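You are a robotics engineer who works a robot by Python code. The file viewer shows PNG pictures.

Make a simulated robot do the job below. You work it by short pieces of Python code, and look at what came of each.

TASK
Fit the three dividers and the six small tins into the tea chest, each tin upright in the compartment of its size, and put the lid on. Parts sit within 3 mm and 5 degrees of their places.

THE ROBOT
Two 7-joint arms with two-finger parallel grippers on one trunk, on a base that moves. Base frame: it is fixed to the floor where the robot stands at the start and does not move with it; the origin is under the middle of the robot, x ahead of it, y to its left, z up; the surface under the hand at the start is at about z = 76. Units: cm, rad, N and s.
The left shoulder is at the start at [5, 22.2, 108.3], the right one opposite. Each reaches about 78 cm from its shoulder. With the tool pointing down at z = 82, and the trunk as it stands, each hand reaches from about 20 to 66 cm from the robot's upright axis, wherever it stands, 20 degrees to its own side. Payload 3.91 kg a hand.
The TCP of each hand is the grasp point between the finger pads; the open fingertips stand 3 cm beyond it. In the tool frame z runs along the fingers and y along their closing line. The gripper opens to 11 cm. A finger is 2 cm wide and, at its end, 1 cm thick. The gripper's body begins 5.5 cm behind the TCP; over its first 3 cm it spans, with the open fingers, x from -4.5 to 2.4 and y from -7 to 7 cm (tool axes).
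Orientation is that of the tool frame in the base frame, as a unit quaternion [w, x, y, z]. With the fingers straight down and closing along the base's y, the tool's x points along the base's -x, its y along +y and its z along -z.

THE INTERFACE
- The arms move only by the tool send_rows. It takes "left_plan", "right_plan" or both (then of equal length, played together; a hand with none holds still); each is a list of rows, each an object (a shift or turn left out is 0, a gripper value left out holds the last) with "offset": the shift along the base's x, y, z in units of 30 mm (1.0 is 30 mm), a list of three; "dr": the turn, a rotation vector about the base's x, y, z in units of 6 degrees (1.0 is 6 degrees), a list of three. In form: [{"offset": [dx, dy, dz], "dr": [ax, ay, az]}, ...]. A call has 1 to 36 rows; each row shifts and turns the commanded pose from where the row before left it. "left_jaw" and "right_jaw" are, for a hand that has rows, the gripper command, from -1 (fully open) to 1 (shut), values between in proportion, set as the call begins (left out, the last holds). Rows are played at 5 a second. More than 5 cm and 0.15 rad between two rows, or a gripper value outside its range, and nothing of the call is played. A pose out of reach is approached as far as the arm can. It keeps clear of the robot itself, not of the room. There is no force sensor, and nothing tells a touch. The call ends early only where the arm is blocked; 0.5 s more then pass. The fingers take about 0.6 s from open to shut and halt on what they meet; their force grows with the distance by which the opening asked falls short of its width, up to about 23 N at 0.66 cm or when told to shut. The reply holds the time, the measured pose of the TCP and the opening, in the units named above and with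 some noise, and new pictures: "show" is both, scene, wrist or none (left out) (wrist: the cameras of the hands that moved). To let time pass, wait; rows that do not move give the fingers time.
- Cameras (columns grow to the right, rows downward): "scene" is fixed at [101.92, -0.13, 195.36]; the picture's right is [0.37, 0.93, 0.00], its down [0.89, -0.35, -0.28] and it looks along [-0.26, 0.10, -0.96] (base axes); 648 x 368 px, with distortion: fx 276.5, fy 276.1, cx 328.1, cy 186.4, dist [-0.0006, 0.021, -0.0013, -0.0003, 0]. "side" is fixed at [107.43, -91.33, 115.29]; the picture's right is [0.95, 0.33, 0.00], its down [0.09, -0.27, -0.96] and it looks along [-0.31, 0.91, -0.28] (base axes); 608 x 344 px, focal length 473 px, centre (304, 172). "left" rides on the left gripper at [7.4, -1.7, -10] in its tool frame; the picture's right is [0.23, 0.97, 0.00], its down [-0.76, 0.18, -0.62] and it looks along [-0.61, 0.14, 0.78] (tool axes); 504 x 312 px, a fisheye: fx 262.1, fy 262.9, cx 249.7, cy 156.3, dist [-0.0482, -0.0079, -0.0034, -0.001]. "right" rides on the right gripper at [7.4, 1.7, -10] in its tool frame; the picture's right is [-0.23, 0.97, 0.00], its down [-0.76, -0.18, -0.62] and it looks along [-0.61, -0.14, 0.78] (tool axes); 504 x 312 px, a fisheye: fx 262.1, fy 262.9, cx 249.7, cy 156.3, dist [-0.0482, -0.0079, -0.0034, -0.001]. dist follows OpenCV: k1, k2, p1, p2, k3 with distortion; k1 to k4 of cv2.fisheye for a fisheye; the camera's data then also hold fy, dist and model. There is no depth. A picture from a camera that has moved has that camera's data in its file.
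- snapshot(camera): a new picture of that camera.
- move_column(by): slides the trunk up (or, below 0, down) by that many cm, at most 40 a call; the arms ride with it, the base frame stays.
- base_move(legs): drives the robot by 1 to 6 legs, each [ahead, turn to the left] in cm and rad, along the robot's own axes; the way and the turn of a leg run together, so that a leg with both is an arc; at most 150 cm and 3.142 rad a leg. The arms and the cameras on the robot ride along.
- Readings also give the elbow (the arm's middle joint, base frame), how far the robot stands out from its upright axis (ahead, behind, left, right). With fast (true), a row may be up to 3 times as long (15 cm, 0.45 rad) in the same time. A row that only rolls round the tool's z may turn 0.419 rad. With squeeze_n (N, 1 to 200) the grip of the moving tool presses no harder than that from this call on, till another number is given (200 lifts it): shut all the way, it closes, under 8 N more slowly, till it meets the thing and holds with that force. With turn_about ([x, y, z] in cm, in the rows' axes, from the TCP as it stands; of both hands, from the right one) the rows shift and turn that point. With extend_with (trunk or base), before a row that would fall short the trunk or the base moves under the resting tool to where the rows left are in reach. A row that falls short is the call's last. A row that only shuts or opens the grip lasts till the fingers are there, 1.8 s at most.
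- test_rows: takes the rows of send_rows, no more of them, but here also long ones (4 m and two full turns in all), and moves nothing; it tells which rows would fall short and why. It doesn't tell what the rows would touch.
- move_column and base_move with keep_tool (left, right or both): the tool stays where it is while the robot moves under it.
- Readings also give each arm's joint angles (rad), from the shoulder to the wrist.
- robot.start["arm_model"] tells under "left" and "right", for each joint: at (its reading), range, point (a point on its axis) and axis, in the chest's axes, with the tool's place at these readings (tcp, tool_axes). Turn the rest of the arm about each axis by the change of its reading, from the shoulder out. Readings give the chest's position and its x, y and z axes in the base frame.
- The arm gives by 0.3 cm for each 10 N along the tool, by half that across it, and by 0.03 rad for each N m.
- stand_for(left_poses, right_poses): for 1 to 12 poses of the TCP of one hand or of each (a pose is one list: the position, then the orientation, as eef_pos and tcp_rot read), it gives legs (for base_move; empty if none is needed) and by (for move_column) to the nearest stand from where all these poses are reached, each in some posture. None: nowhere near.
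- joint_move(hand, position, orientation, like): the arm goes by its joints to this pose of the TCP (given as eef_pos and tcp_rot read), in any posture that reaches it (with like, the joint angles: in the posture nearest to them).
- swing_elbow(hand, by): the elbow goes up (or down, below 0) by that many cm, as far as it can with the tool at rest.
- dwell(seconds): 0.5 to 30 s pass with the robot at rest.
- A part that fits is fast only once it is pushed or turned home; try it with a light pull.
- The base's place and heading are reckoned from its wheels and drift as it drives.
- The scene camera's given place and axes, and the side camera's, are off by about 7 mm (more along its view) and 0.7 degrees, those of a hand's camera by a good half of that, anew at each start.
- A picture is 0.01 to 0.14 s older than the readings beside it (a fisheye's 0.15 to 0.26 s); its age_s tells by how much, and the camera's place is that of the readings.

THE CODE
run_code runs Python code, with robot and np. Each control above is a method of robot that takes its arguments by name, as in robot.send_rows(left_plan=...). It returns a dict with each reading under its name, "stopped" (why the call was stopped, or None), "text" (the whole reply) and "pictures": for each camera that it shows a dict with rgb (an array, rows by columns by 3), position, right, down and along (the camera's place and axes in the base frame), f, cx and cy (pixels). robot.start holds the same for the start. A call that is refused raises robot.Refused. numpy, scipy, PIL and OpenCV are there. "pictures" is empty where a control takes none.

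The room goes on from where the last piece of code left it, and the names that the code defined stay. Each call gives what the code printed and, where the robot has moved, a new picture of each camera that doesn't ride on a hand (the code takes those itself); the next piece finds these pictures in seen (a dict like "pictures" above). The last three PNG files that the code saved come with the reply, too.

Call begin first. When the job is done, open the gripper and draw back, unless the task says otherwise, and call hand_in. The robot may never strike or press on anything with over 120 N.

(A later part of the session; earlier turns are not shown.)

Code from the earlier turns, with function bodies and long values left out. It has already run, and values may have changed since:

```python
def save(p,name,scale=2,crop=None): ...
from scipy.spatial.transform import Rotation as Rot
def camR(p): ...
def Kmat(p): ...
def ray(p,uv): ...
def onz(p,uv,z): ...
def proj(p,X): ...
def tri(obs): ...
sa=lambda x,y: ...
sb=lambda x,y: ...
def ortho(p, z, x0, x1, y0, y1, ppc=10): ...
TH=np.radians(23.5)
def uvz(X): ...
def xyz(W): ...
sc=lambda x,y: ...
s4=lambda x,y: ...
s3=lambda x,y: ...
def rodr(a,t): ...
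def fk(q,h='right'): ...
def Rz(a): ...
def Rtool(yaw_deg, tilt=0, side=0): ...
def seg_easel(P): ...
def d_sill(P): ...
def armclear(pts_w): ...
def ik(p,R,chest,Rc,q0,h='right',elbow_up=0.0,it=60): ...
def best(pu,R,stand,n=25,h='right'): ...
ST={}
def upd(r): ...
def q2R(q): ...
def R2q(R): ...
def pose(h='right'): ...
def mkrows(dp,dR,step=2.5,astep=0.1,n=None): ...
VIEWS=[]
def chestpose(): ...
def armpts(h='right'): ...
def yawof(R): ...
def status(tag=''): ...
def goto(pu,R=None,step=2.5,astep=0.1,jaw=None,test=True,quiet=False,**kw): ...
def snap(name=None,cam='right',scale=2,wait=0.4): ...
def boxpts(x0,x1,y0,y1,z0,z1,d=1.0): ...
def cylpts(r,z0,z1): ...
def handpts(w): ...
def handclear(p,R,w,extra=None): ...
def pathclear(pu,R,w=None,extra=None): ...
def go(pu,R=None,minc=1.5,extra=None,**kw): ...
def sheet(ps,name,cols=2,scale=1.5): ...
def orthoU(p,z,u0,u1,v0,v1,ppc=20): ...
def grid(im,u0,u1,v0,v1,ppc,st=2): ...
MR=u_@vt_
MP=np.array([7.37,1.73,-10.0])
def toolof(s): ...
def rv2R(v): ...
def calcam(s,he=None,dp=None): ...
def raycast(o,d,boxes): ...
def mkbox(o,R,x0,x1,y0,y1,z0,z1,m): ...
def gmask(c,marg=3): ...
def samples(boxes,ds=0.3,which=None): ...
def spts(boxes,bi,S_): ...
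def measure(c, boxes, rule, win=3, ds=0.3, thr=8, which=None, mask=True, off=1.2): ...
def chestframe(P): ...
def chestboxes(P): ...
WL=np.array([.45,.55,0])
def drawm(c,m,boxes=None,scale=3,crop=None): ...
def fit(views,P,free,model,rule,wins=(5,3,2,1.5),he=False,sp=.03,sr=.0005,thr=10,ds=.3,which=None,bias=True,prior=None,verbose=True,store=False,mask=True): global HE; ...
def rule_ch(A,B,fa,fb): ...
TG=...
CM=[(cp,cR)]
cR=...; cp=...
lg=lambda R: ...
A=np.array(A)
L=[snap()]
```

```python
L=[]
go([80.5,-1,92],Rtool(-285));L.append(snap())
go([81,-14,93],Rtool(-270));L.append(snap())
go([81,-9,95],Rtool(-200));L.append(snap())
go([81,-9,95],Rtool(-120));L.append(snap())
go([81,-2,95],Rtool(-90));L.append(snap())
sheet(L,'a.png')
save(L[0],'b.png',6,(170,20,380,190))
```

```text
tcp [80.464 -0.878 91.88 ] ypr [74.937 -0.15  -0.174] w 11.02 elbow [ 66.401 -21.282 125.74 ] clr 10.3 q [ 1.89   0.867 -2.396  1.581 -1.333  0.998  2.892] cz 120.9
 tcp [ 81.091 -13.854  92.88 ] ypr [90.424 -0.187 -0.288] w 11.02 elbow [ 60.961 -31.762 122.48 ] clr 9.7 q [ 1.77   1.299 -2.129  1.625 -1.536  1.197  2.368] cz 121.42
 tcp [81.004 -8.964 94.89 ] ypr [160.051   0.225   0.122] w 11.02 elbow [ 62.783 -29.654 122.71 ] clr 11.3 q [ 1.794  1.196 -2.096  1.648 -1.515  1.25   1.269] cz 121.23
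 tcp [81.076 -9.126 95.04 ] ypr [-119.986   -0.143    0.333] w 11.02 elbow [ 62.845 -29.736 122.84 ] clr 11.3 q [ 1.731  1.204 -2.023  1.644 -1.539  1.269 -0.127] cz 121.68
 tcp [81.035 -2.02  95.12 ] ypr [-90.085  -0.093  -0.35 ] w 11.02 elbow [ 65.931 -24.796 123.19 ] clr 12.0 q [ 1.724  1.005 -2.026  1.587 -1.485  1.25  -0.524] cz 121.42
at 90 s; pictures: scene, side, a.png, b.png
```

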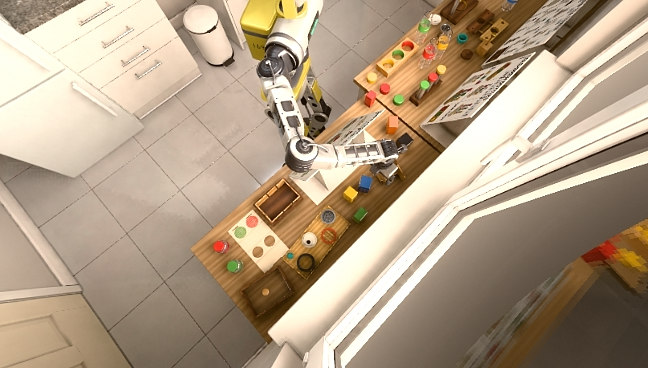

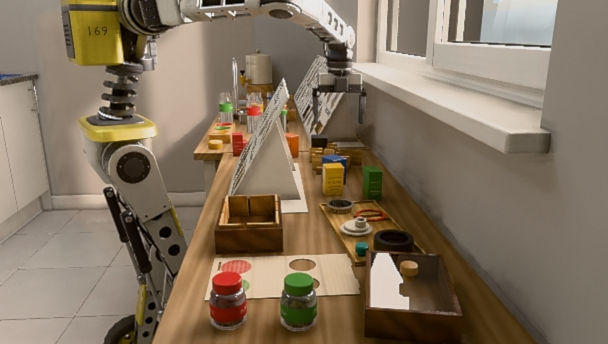

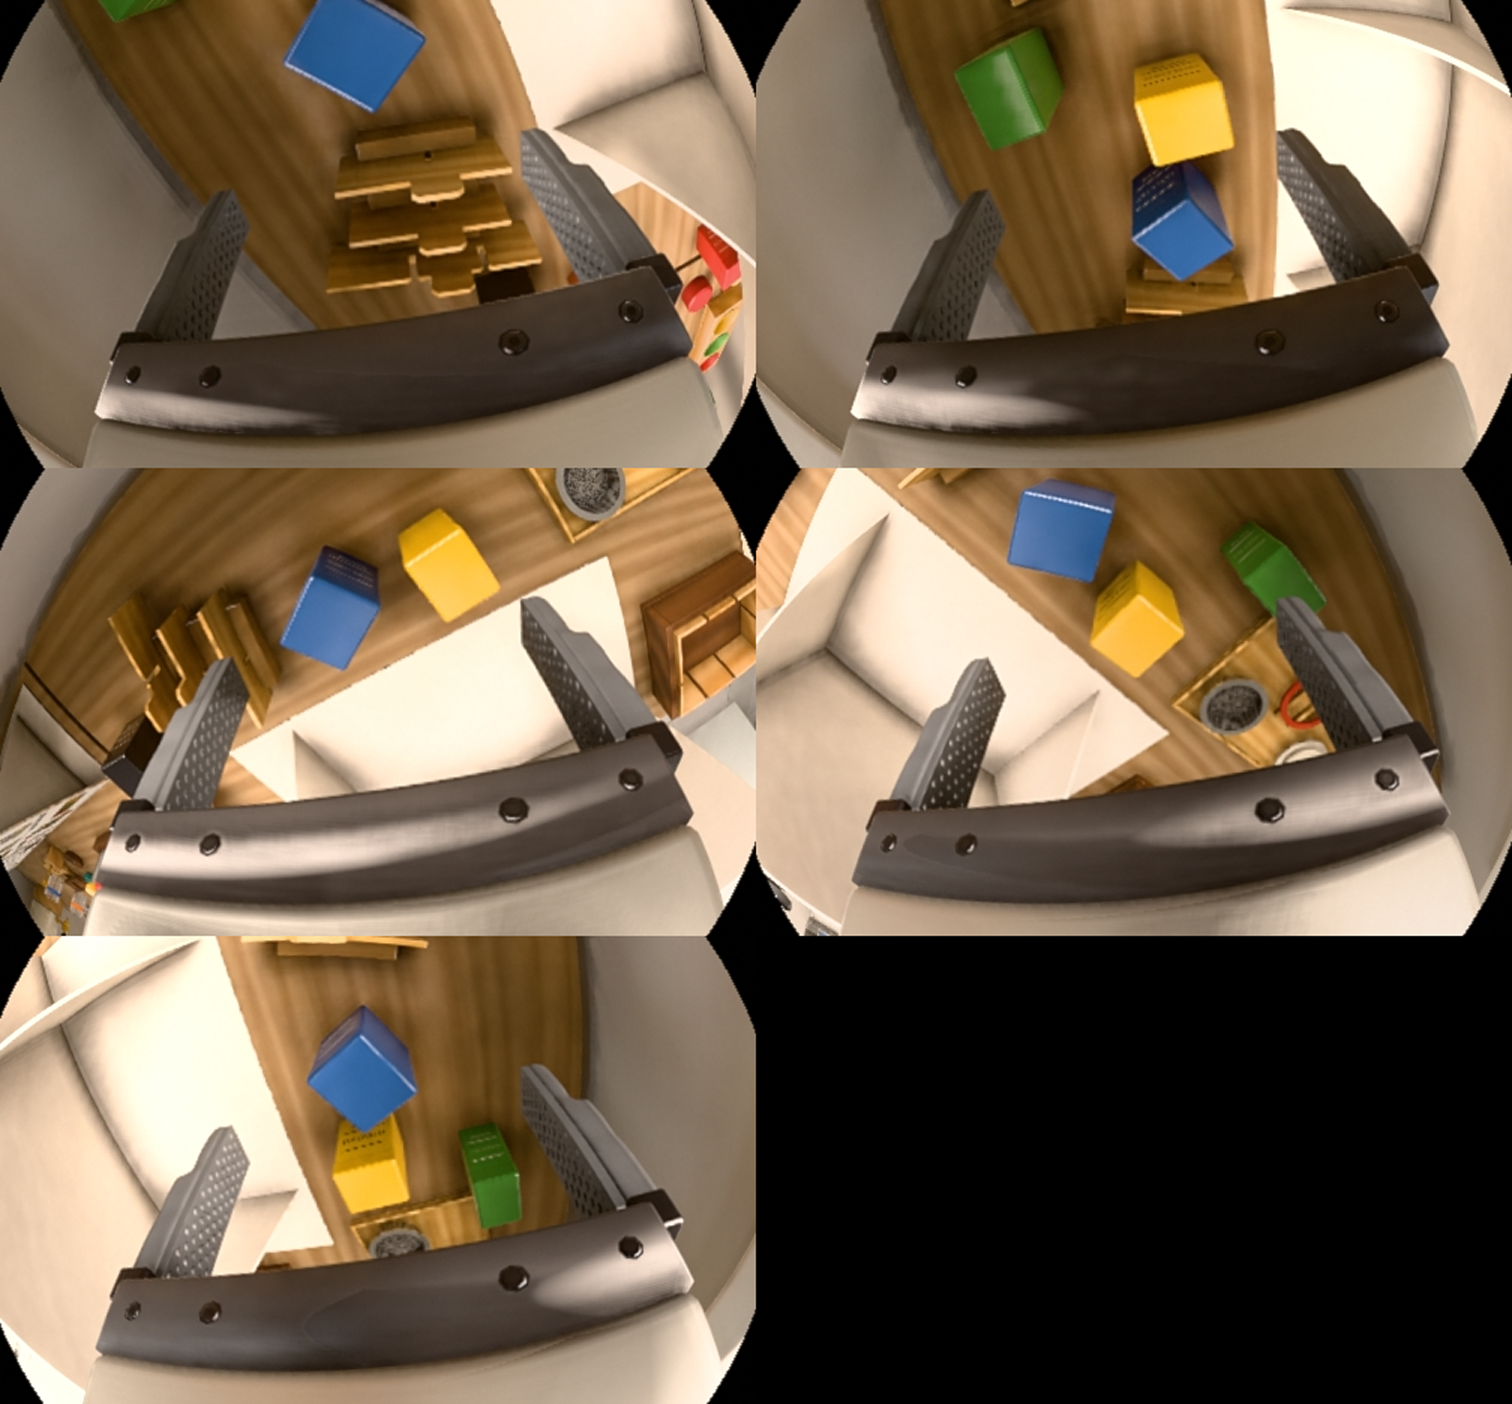

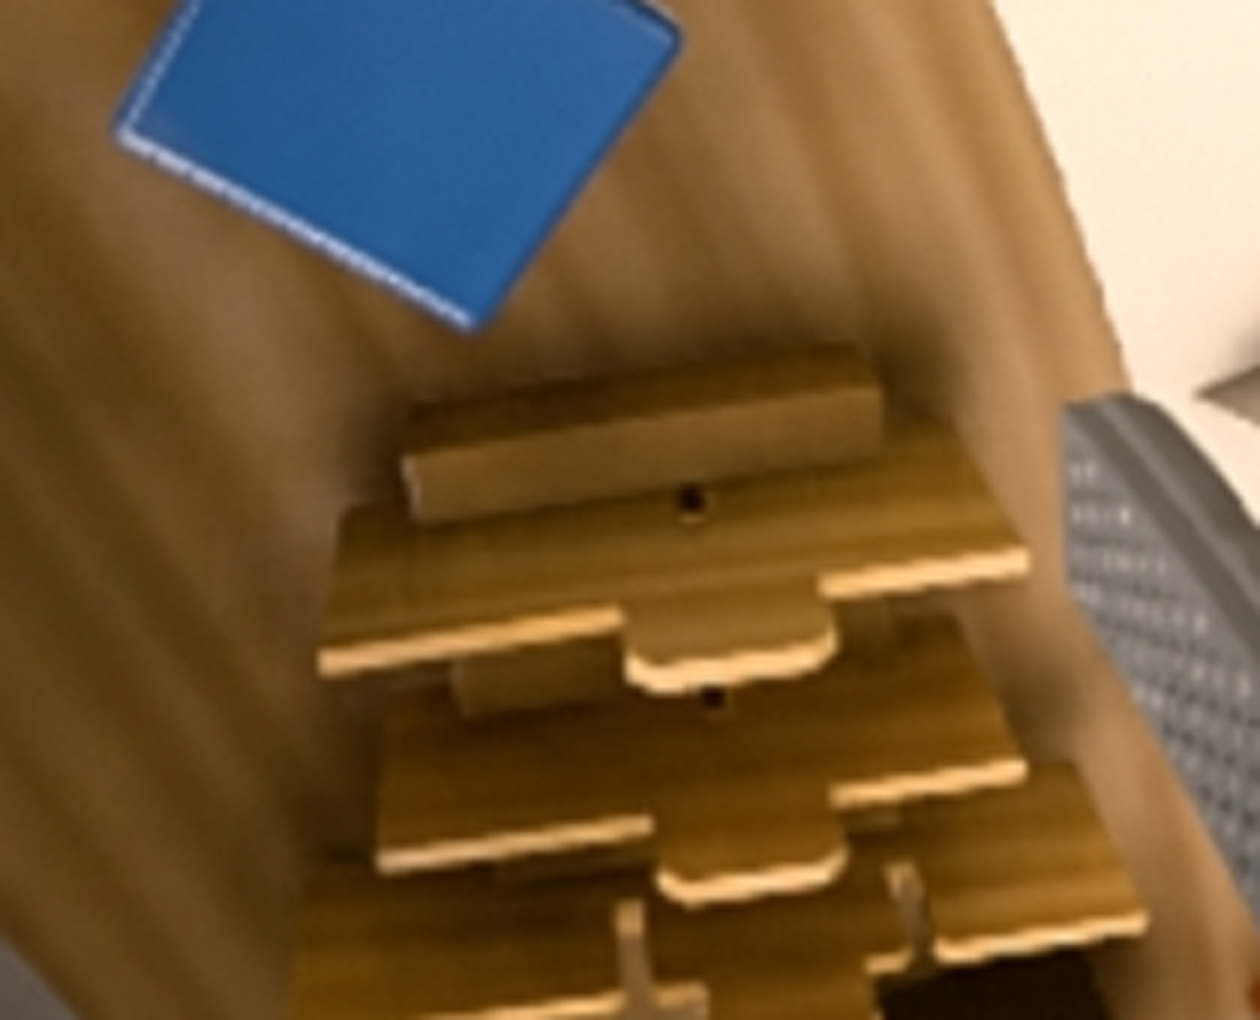

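```python
L=[]
go([81,12,96],Rtool(-100));L.append(snap())
go([79,17,97],Rtool(-100));L.append(snap())
go([79,17,99],Rtool(-190));L.append(snap())
go([80,9,94],Rtool(-202));L.append(snap())
go([80,9,94],Rtool(-120));
go([80,8,94],Rtool(-22));L.append(snap())
go([80,-9,96],Rtool(-10));L.append(snap())
sheet(L,'a.png')
save(L[1],'b.png',6,(150,0,380,170))
print(len(VIEWS))
```

```text
tcp [80.99  12.044 96.04 ] ypr [-100.014    0.251   -0.052] w 11.02 elbow [ 68.636 -12.833 123.2  ] clr 12.9 q [ 1.677  0.597 -1.969  1.325 -1.393  1.265 -0.211] cz 121.21
 tcp [78.905 17.105 96.91 ] ypr [-100.014   -0.502    0.104] w 11.02 elbow [ 68.416  -8.397 123.3  ] clr 12.7 q [ 1.677  0.456 -1.941  1.262 -1.379  1.302 -0.134] cz 121.21
 tcp [79.107 17.018 99.19 ] ypr [169.826  -0.027   0.228] w 11.02 elbow [ 68.206  -8.404 126.12 ] clr 14.4 q [ 1.773  0.44  -2.046  1.265 -1.267  1.271  1.414] cz 121.31
 tcp [80.035  8.97  93.91 ] ypr [158.218   0.233  -0.226] w 11.02 elbow [ 68.511 -14.599 124.37 ] clr 11.1 q [ 1.737  0.66  -2.129  1.44  -1.368  1.138  1.58 ] cz 121.3
 tcp [80.113  8.925 93.95 ] ypr [-119.986   -0.476    0.189] w 11.02 elbow [ 68.427 -15.294 123.14 ] clr 11.1 q [ 1.707  0.672 -2.058  1.435 -1.403  1.199  0.155] cz 120.95
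 tcp [79.82   8.126 93.98 ] ypr [-22.125   0.001  -0.115] w 11.02 elbow [ 68.529 -16.188 122.39 ] clr 11.0 q [ 1.67   0.721 -1.997  1.464 -1.45   1.223 -1.55 ] cz 121.04
 tcp [80.019 -8.873 95.91 ] ypr [-10.06    0.201   0.254] w 11.02 elbow [ 62.436 -30.452 122.54 ] clr 11.4 q [ 1.761  1.234 -2.014  1.698 -1.538  1.3   -2.021] cz 121.23
32
at 110 s; pictures: scene, side, a.png, b.png
```

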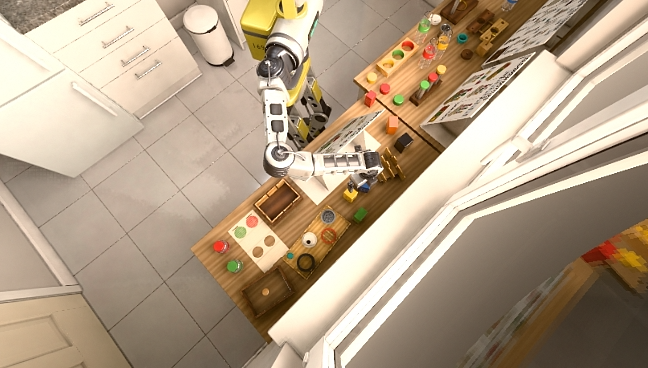

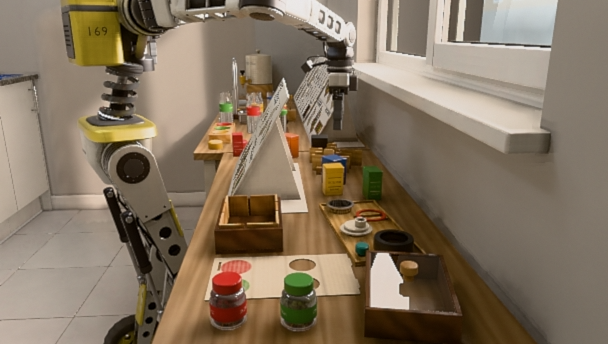

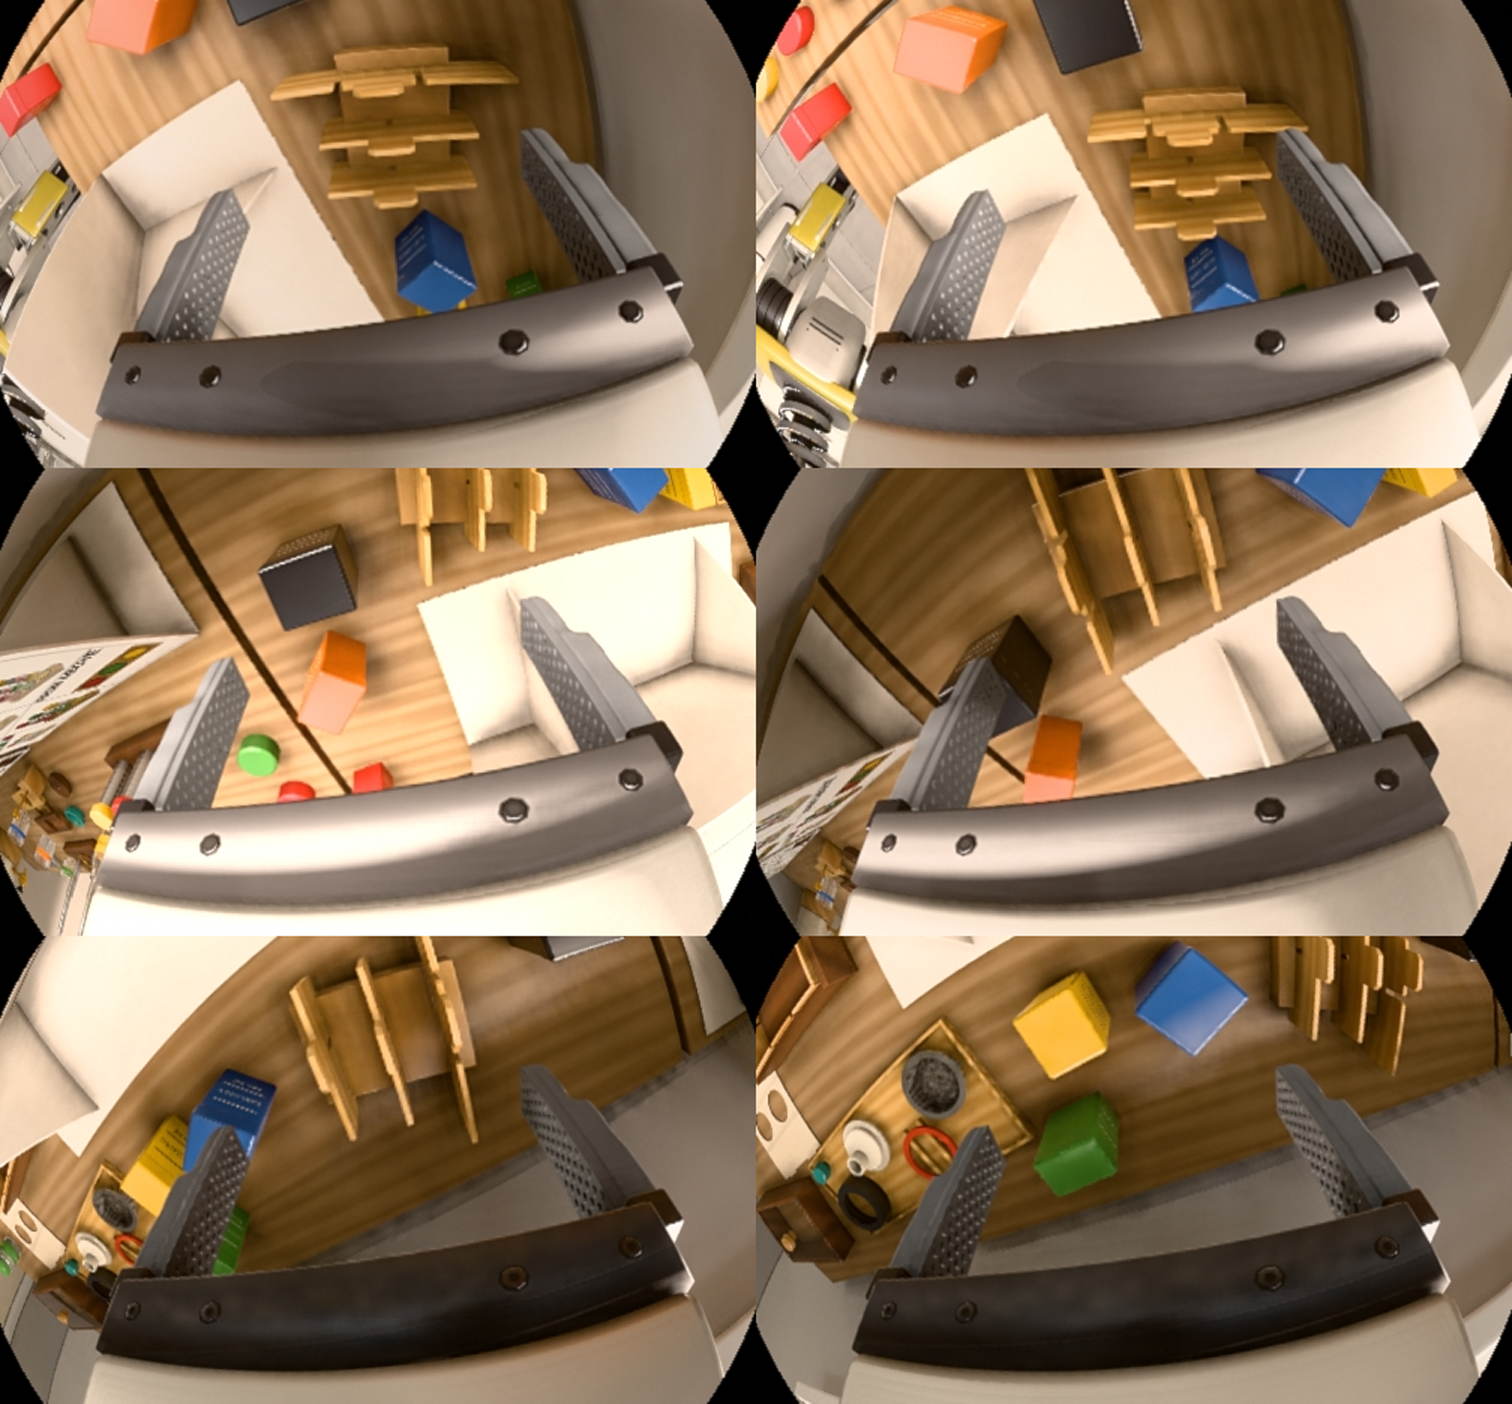

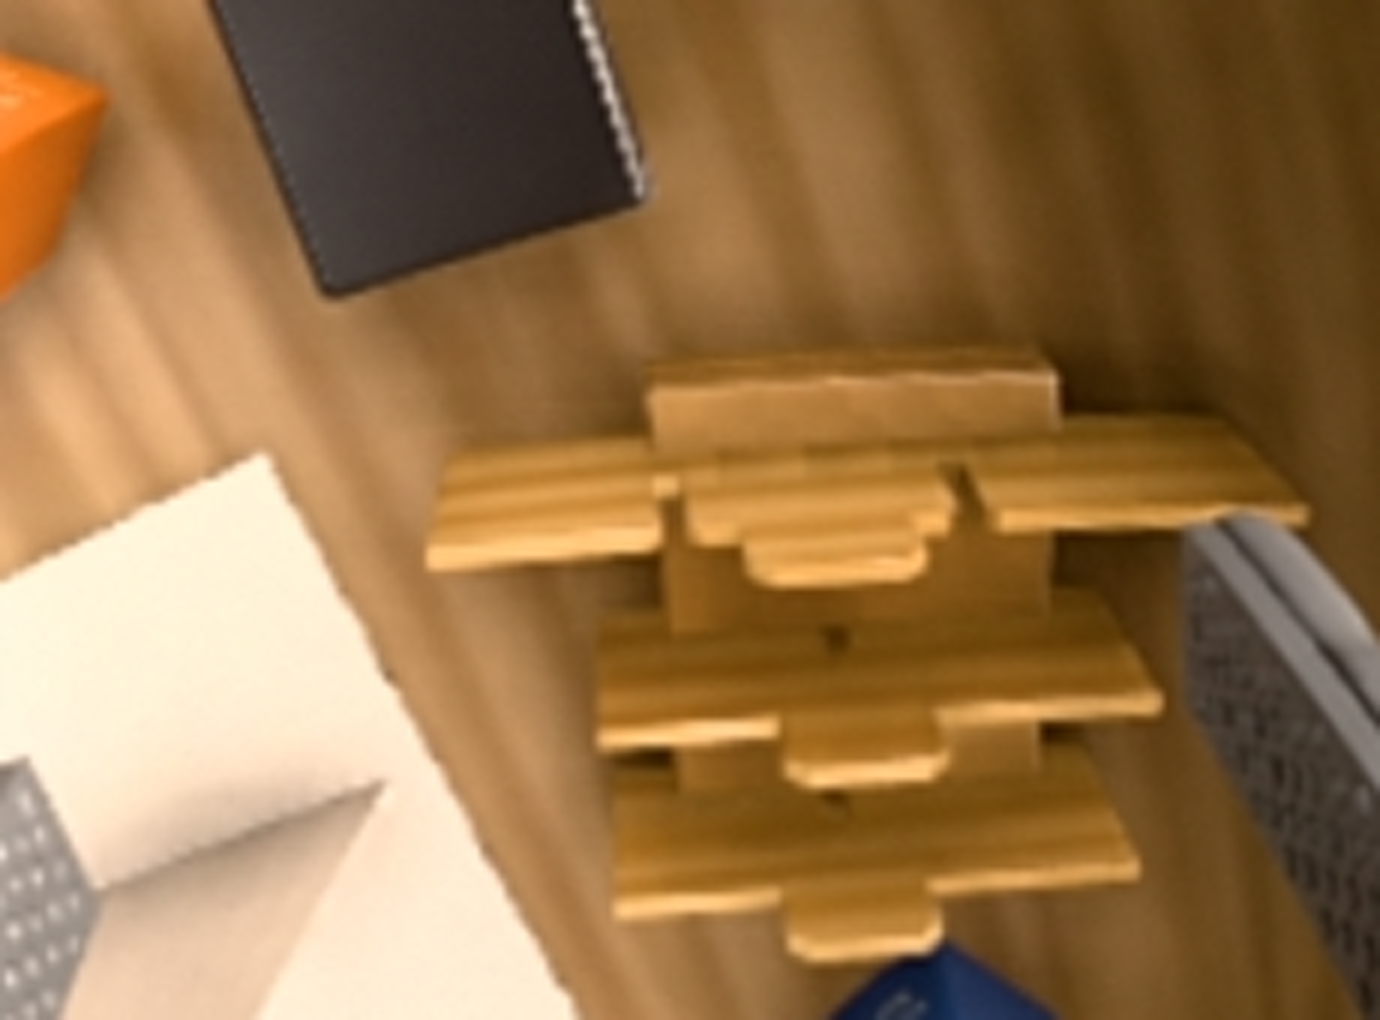

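```python
def toolof(s):
    Rc=camR(s);u_,_,vt_=np.linalg.svd(Rc);Rc=u_@vt_
    R=Rc.T@MR;p=np.array(s['position'])-R@MP
    return .4*p+.6*s['tcp'],R
for s in VIEWS: s.pop('tp',None)
def cr(x,y,x0,y0,k): return ((x+.5)/k-.5+x0,(y+.5)/k-.5+y0)
c21,c27=calcam(VIEWS[21]),calcam(VIEWS[27])
for n,a,b in [('A+',(322,662),(1138,868)),('A-',(1025,558),(616,905)),('B+',(380,862),(1160,700)),('B-',(1022,768),(600,738)),('L-',(1145,918),(428,557)),('tabA',(735,675),(865,948)),('tabB',(752,885),(868,770)),('slotA',(692,505),(838,805)),('slotB',(712,700),(836,640)),('slotL-',(925,960),(675,540))]:
    X,e=tri([(c21,cr(*a,170,20,6)),(c27,cr(*b,150,0,6))]);print(n,uvz(X),e)
for n,b,z in [('L+',(1305,515),81.3),('slotL+',(970,520),81.3),('tabL',(838,572),83.5)]: print(n,uvz(onz(c27,cr(*b,150,0,6),z)))
B=(70,92,0,17)
sheet([grid(orthoU(calcam(VIEWS[i]),81.5,*B,30),*B,30) for i in (20,21,26,27,30,18)],'a.png',3,1)
```

```text
A+ [85.081  2.685 81.585] [array([ 0.6, -0.3]), array([0.5, 0. ])]
A- [74.753  6.094 81.523] [array([ 0.7, -0.1]), array([ 0.5, -0.2])]
B+ [86.338  6.519 81.574] [array([ 0.5, -0.2]), array([0.4, 0. ])]
B- [76.008  9.885 81.61 ] [array([ 0.4, -0.1]), array([ 0.4, -0.1])]
L- [74.723 14.53  81.59 ] [array([ 0.3, -0. ]), array([ 0.3, -0.1])]
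tabA [79.338  4.624 83.505] [array([ 1.3, -0.4]), array([ 0.9, -0.2])]
tabB [80.61   8.414 83.408] [array([ 1.2, -0.4]), array([ 1.1, -0.2])]
slotA [79.369  4.53  78.534] [array([ 0.4, -0.1]), array([ 0.3, -0.1])]
slotB [80.646  8.344 78.437] [array([ 0.6, -0.2]), array([ 0.6, -0.1])]
slotL- [78.847 13.148 81.743] [array([ 0.6, -0.2]), array([ 0.7, -0.2])]
L+ [90.091  9.294 81.3  ]
slotL+ [83.766 11.375 81.3  ]
tabL [81.243 12.379 83.5  ]
at 110 s; pictures: a.png
```

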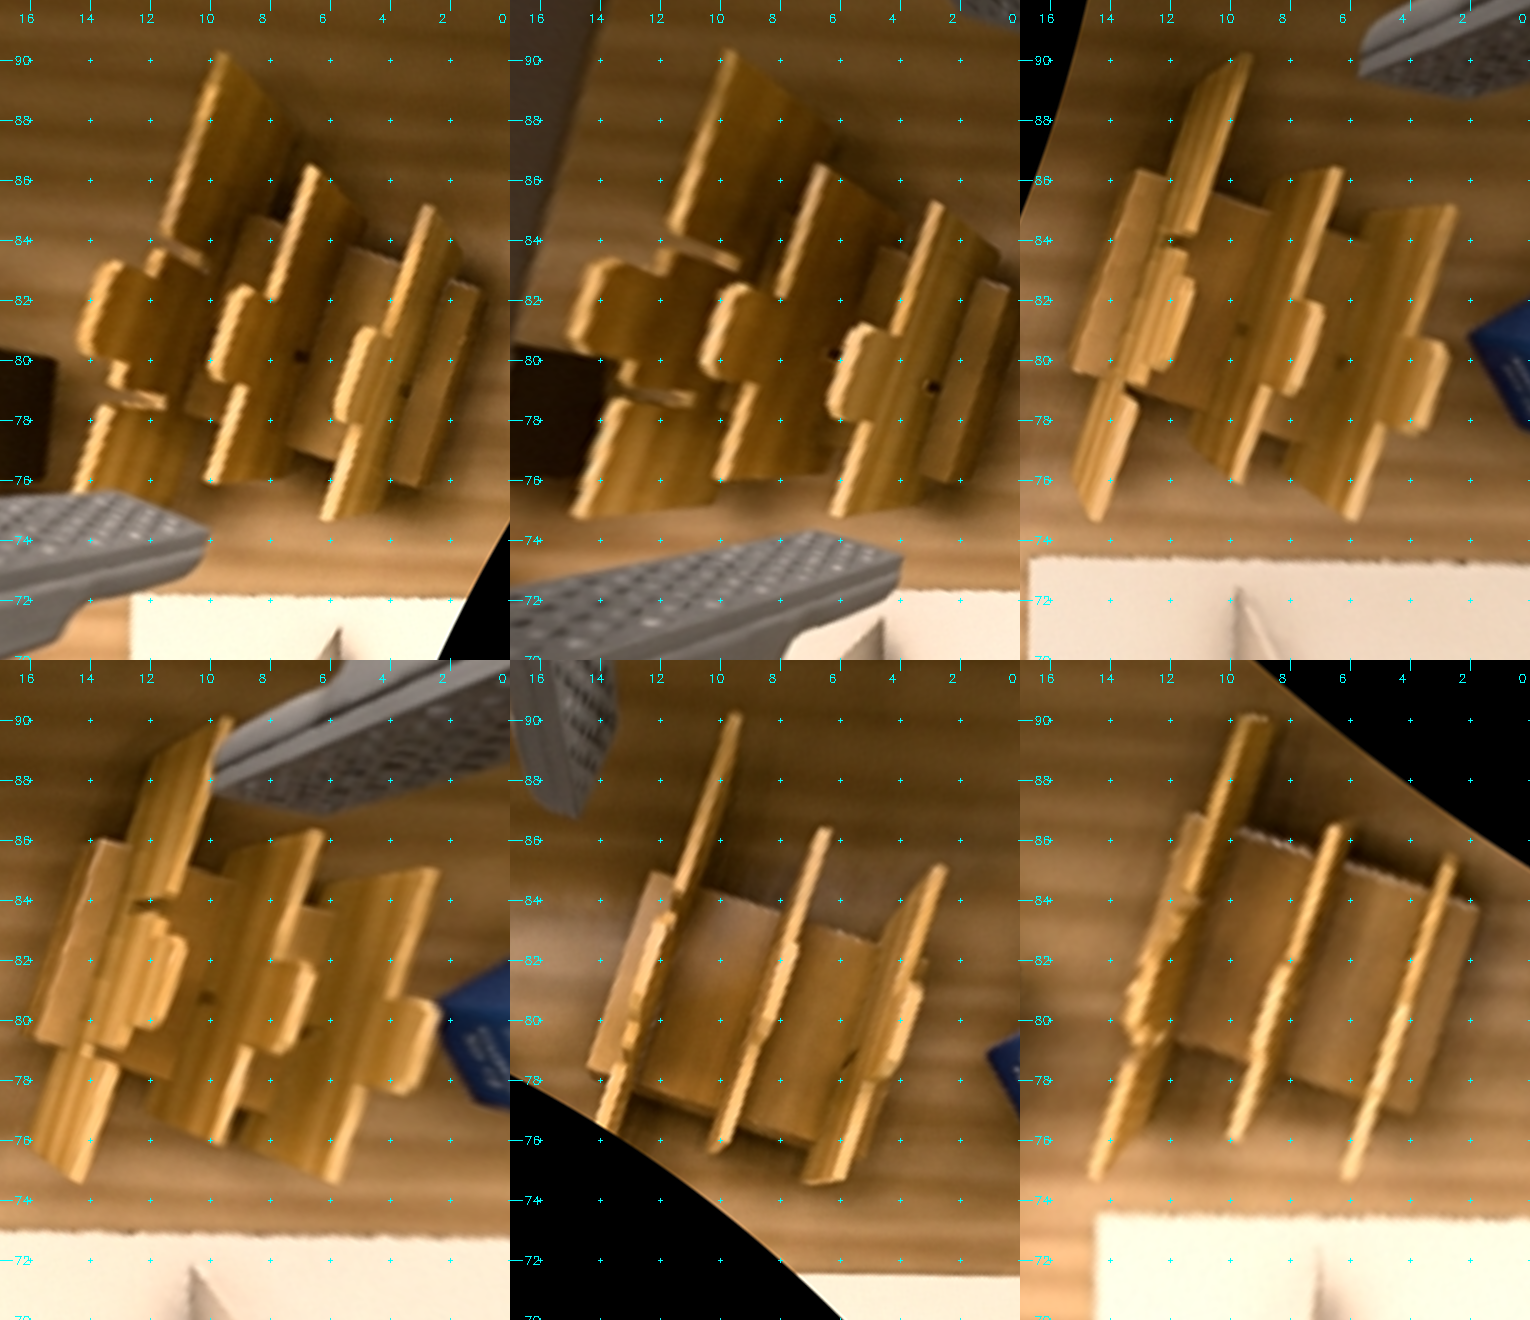

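```python
def divboxes(o,R,Ln,th,H,slots,tabc,tabw,tabh,up,top=True):
    # origin: centre of the top edge; x along the divider
    L=[];t=th/2;sw=.3;xs=[-Ln/2]+[a for s in sorted(slots) for a in(s-sw,s+sw)]+[Ln/2]
    for x0,x1 in zip(xs[::2],xs[1::2]): L.append(mkbox(o,R,x0,x1,-t,t,-H,0,'W'))
    for s in slots: L.append(mkbox(o,R,s-sw,s+sw,-t,t,*((-H,-H/2) if up else(-H/2,0)),'W'))
    L.append(mkbox(o,R,tabc-tabw/2,tabc+tabw/2,-t,t,0,tabh-.4,'W'))
    L.append(mkbox(o,R,tabc-tabw/2+.3,tabc+tabw/2-.3,-t,t,0,tabh,'W'))
    if top:
        segs=list(zip(xs[::2],xs[1::2])) if up else [(-Ln/2,Ln/2)]
        for x0,x1 in segs:
            for a,b in ([(x0,tabc-tabw/2),(tabc+tabw/2,x1)] if x0<tabc<x1 else [(x0,x1)]): L.append(mkbox(o,R,a,b,-t,t,0,.005,'T'))
        L.append(mkbox(o,R,tabc-tabw/2+.3,tabc+tabw/2-.3,-t,t,tabh,tabh+.005,'T'))
    return L
DV=dict(Au=79.92,Av=4.39,Bu=81.17,Bv=8.2,Lu=82.4,Lv=11.95,Ay=-.318,By=-.316,Ly=-.32,Ar=0.,Br=0.,Lr=0.,z=81.57,Ls=10.85,Ll=16.15,th=.38,tabh=1.9,tabw=3.2,tcs=-.6,tcl=-1.12,s1=-3.78,s2=1.55)
def rackmodel(P):
    L=[]
    for k in 'ABL':
        o=xyz([P[k+'u'],P[k+'v'],P['z']]);R=Rz(TH+P[k+'y'])@rodr([1,0,0],P[k+'r'])
        if k=='L': L+=divboxes(o,R,P['Ll'],P['th'],4.6,[P['s1'],P['s2']],P['tcl'],P['tabw'],P['tabh'],True)
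        else: L+=divboxes(o,R,P['Ls'],P['th'],4.6,[P['tcs']],P['tcs'],P['tabw'],P['tabh'],False)
    return L
def rule_T(A,B,fa,fb):
    if A!='T' and B=='T': return WL
    if A=='T' and B!='T': return -WL
dvs=[VIEWS[i] for i in (19,20,21,26,27,29,30,31,18)]
DV=fit(dvs,DV,list(DV),rackmodel,rule_T,wins=(2.5,1.5,1.2),sp=.06,sr=.0015,which=['T'],ds=.2,thr=8,verbose=2)
print(np.c_[uvz(fit.dps[:,:3]),np.degrees(uvz(fit.dps[:,3:]))])
sheet([drawm(calcam(dvs[i],dp=fit.dps[i]),fit.M[i],rackmodel(DV),4,(160,0,380,210)) for i in (2,3,4,6)],'a.png',2,.85)
c=calcam(VIEWS[29]);w=c['w']
fb=[mkbox(c['toolp'],c['toolR'],-1,1,s*w/2,s*(w/2+1),-3,3,'F') for s in(1,-1)]
im=drawm(c,None,fb,6)
save(np.hstack([im[70*6:200*6,100*6:190*6],im[70*6:200*6,330*6:420*6]]),'b.png',1)
```

```text
win 2.5 n [718, 688, 729, 710, 636, 578, 633, 472, 642] med 0.149 bias 0.26
win 1.5 n [713, 681, 725, 703, 630, 575, 625, 480, 584] med 0.148 bias 0.21
win 1.2 n [700, 663, 706, 693, 617, 556, 611, 465, 568] med 0.144 bias 0.19
Au=79.921(0.026) Av=4.365(0.022) Bu=81.167(0.025) Bv=8.166(0.022) Lu=82.421(0.029) Lv=11.967(0.025) Ay=-0.316(0.001) By=-0.317(0.001) Ly=-0.319(0.001) Ar=0.002(0.003) Br=0.000(0.003) Lr=0.003(0.003) z=81.654(0.048) Ls=10.881(0.031) Ll=16.175(0.049) th=0.386(0.011) tabh=1.790(0.008) tabw=3.197(0.021) tcs=-0.477(0.016) tcl=-1.265(0.026) s1=-3.759(0.027) s2=1.542(0.028)
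[[ 0.022  0.033 -0.015  0.001 -0.012  0.002]
 [ 0.041  0.031 -0.076 -0.038  0.001 -0.018]
 [-0.026  0.013 -0.021 -0.011  0.021  0.009]
 [-0.018 -0.015  0.013 -0.025  0.002 -0.014]
 [ 0.064  0.002  0.042 -0.029 -0.036  0.049]
 [-0.076  0.105 -0.023  0.034  0.036  0.004]
 [ 0.051 -0.05   0.017  0.002 -0.021  0.003]
 [-0.043 -0.111  0.032  0.025  0.01  -0.026]
 [-0.014 -0.008  0.03  -0.013  0.011  0.03 ]]
at 110 s; pictures: a.png, b.png
```

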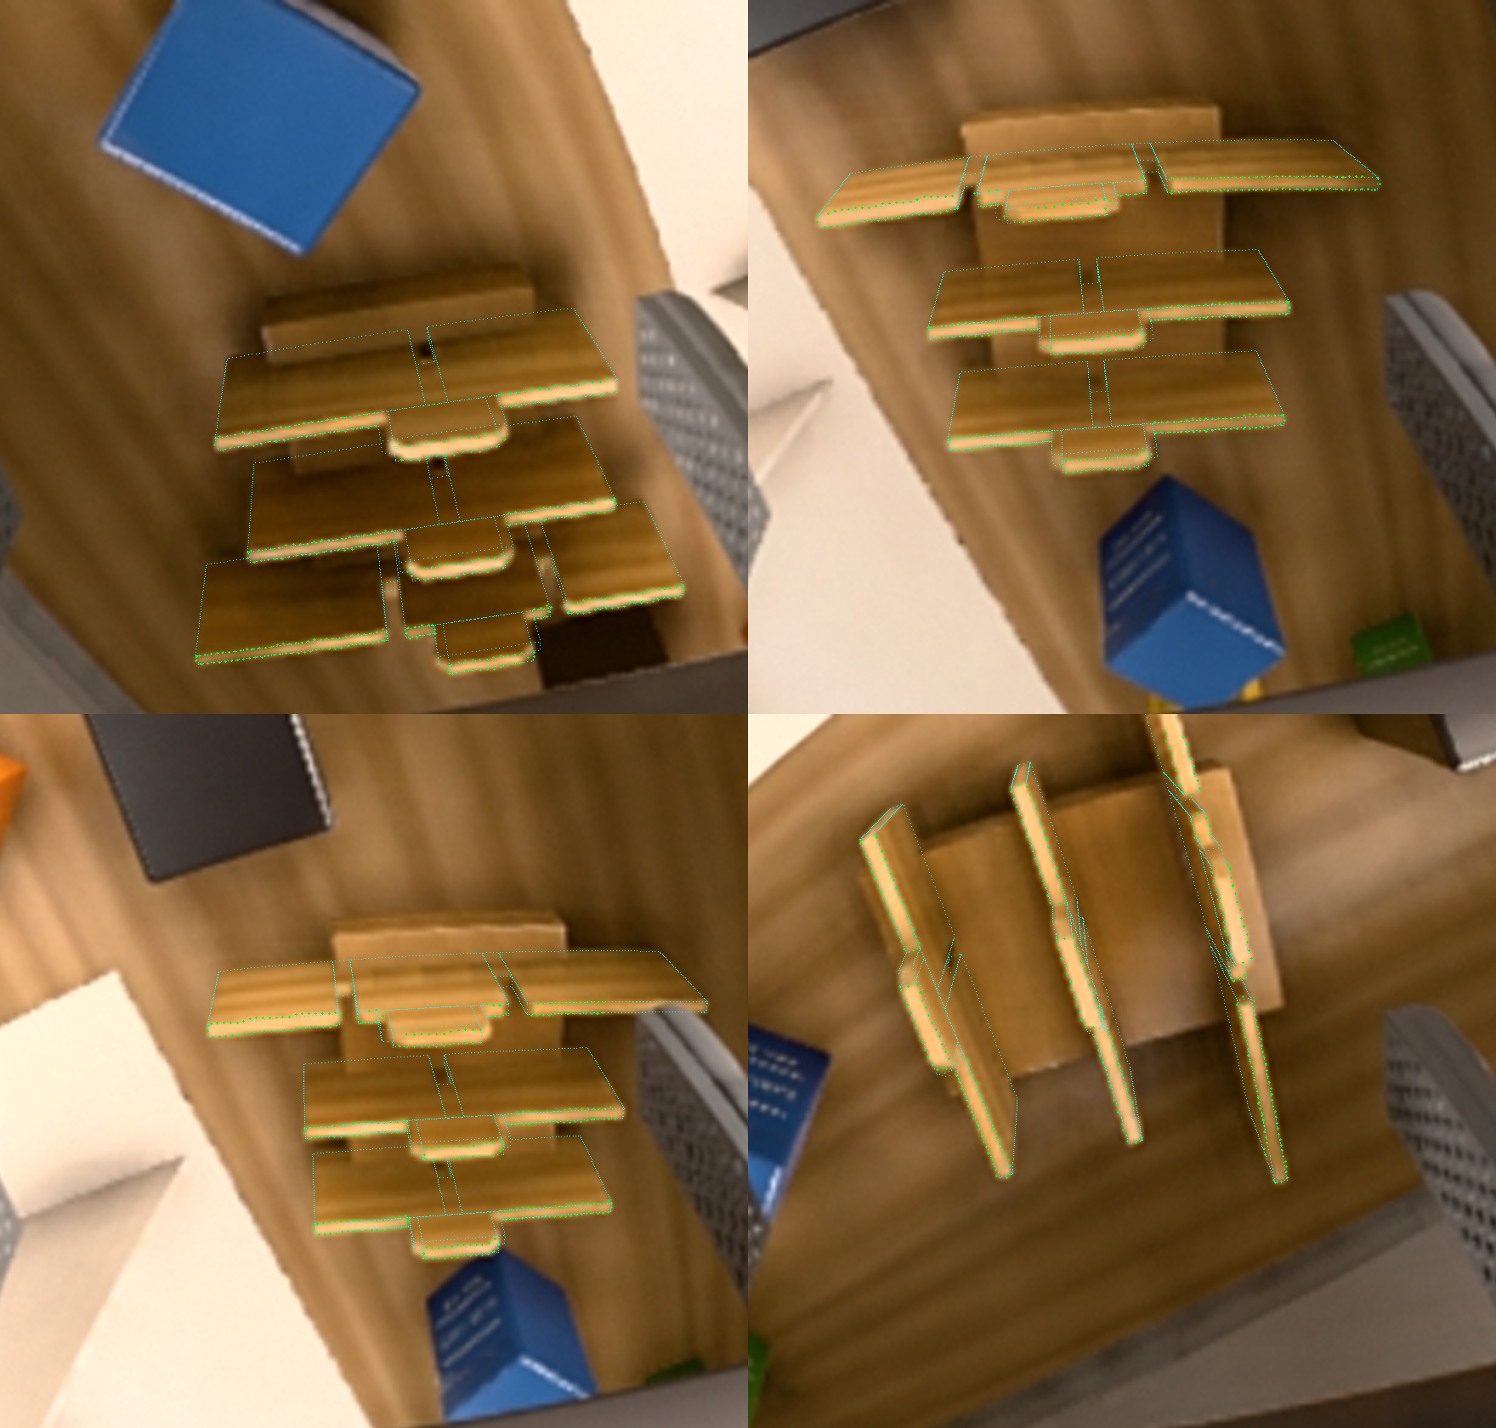

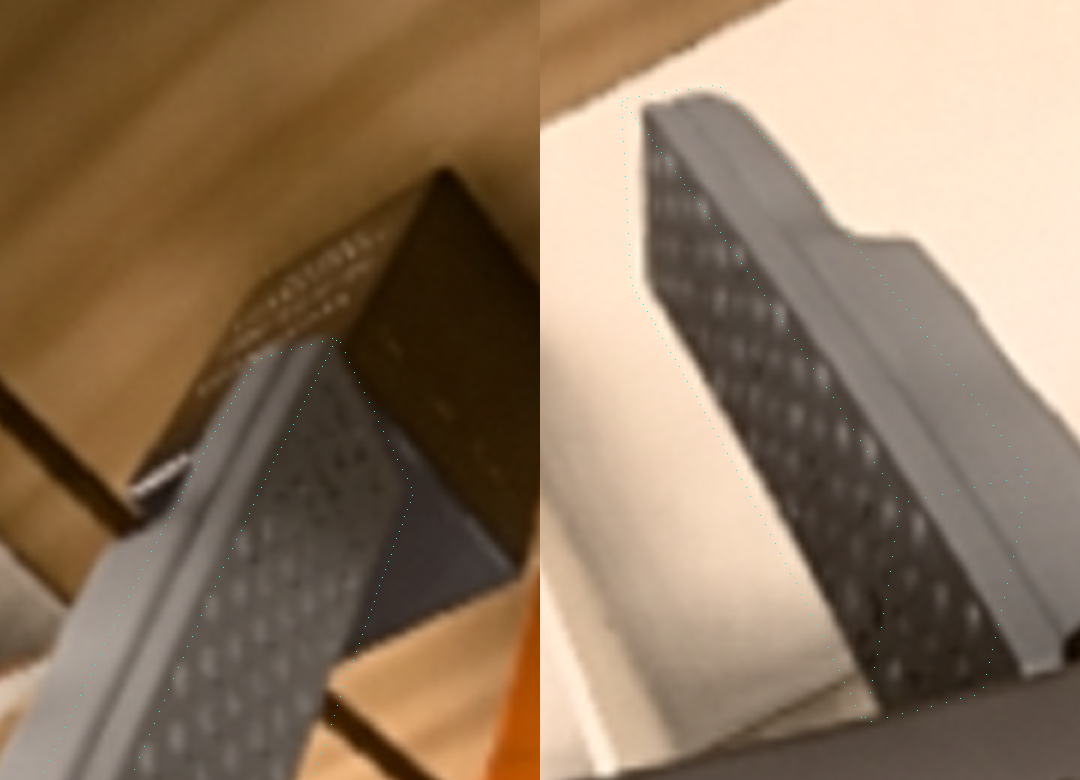

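```python
go([80,-7,95],Rtool(-100));go([80,-7,95],Rtool(-175))
ZR=lambda n:[{'offset':[0,0,0]}]*n
def jawval(w): return float(np.clip(1-2*w/11,-1,1))
def jaw(w,n=4,**kw):
    r=upd(robot.send_rows(right_plan=ZR(n),right_jaw=jawval(w),**kw));return ST['right_grip_width']
FV=[]
for w in (11,8,5,2.5,1,0):
    print(w,jaw(w));FV.append(snap())
sheet(FV,'a.png')
```

```text
tcp [80.071 -7.097 95.2  ] ypr [-100.014   -0.052   -0.251] w 11.02 elbow [ 63.444 -29.036 123.   ] clr 11.2 q [ 1.78   1.169 -2.073  1.684 -1.517  1.257 -0.41 ] cz 121.21
 tcp [79.768 -7.042 95.16 ] ypr [-175.011   -0.168    0.194] w 11.02 elbow [ 63.444 -29.036 123.   ] clr 11.0 q [ 1.778  1.168 -2.075  1.691 -1.524  1.257  0.911] cz 121.22
11 11.02
8 7.99
5 5.02
2.5 2.5
1 1.02
0 0.0
at 126 s; pictures: scene, side, a.png
```

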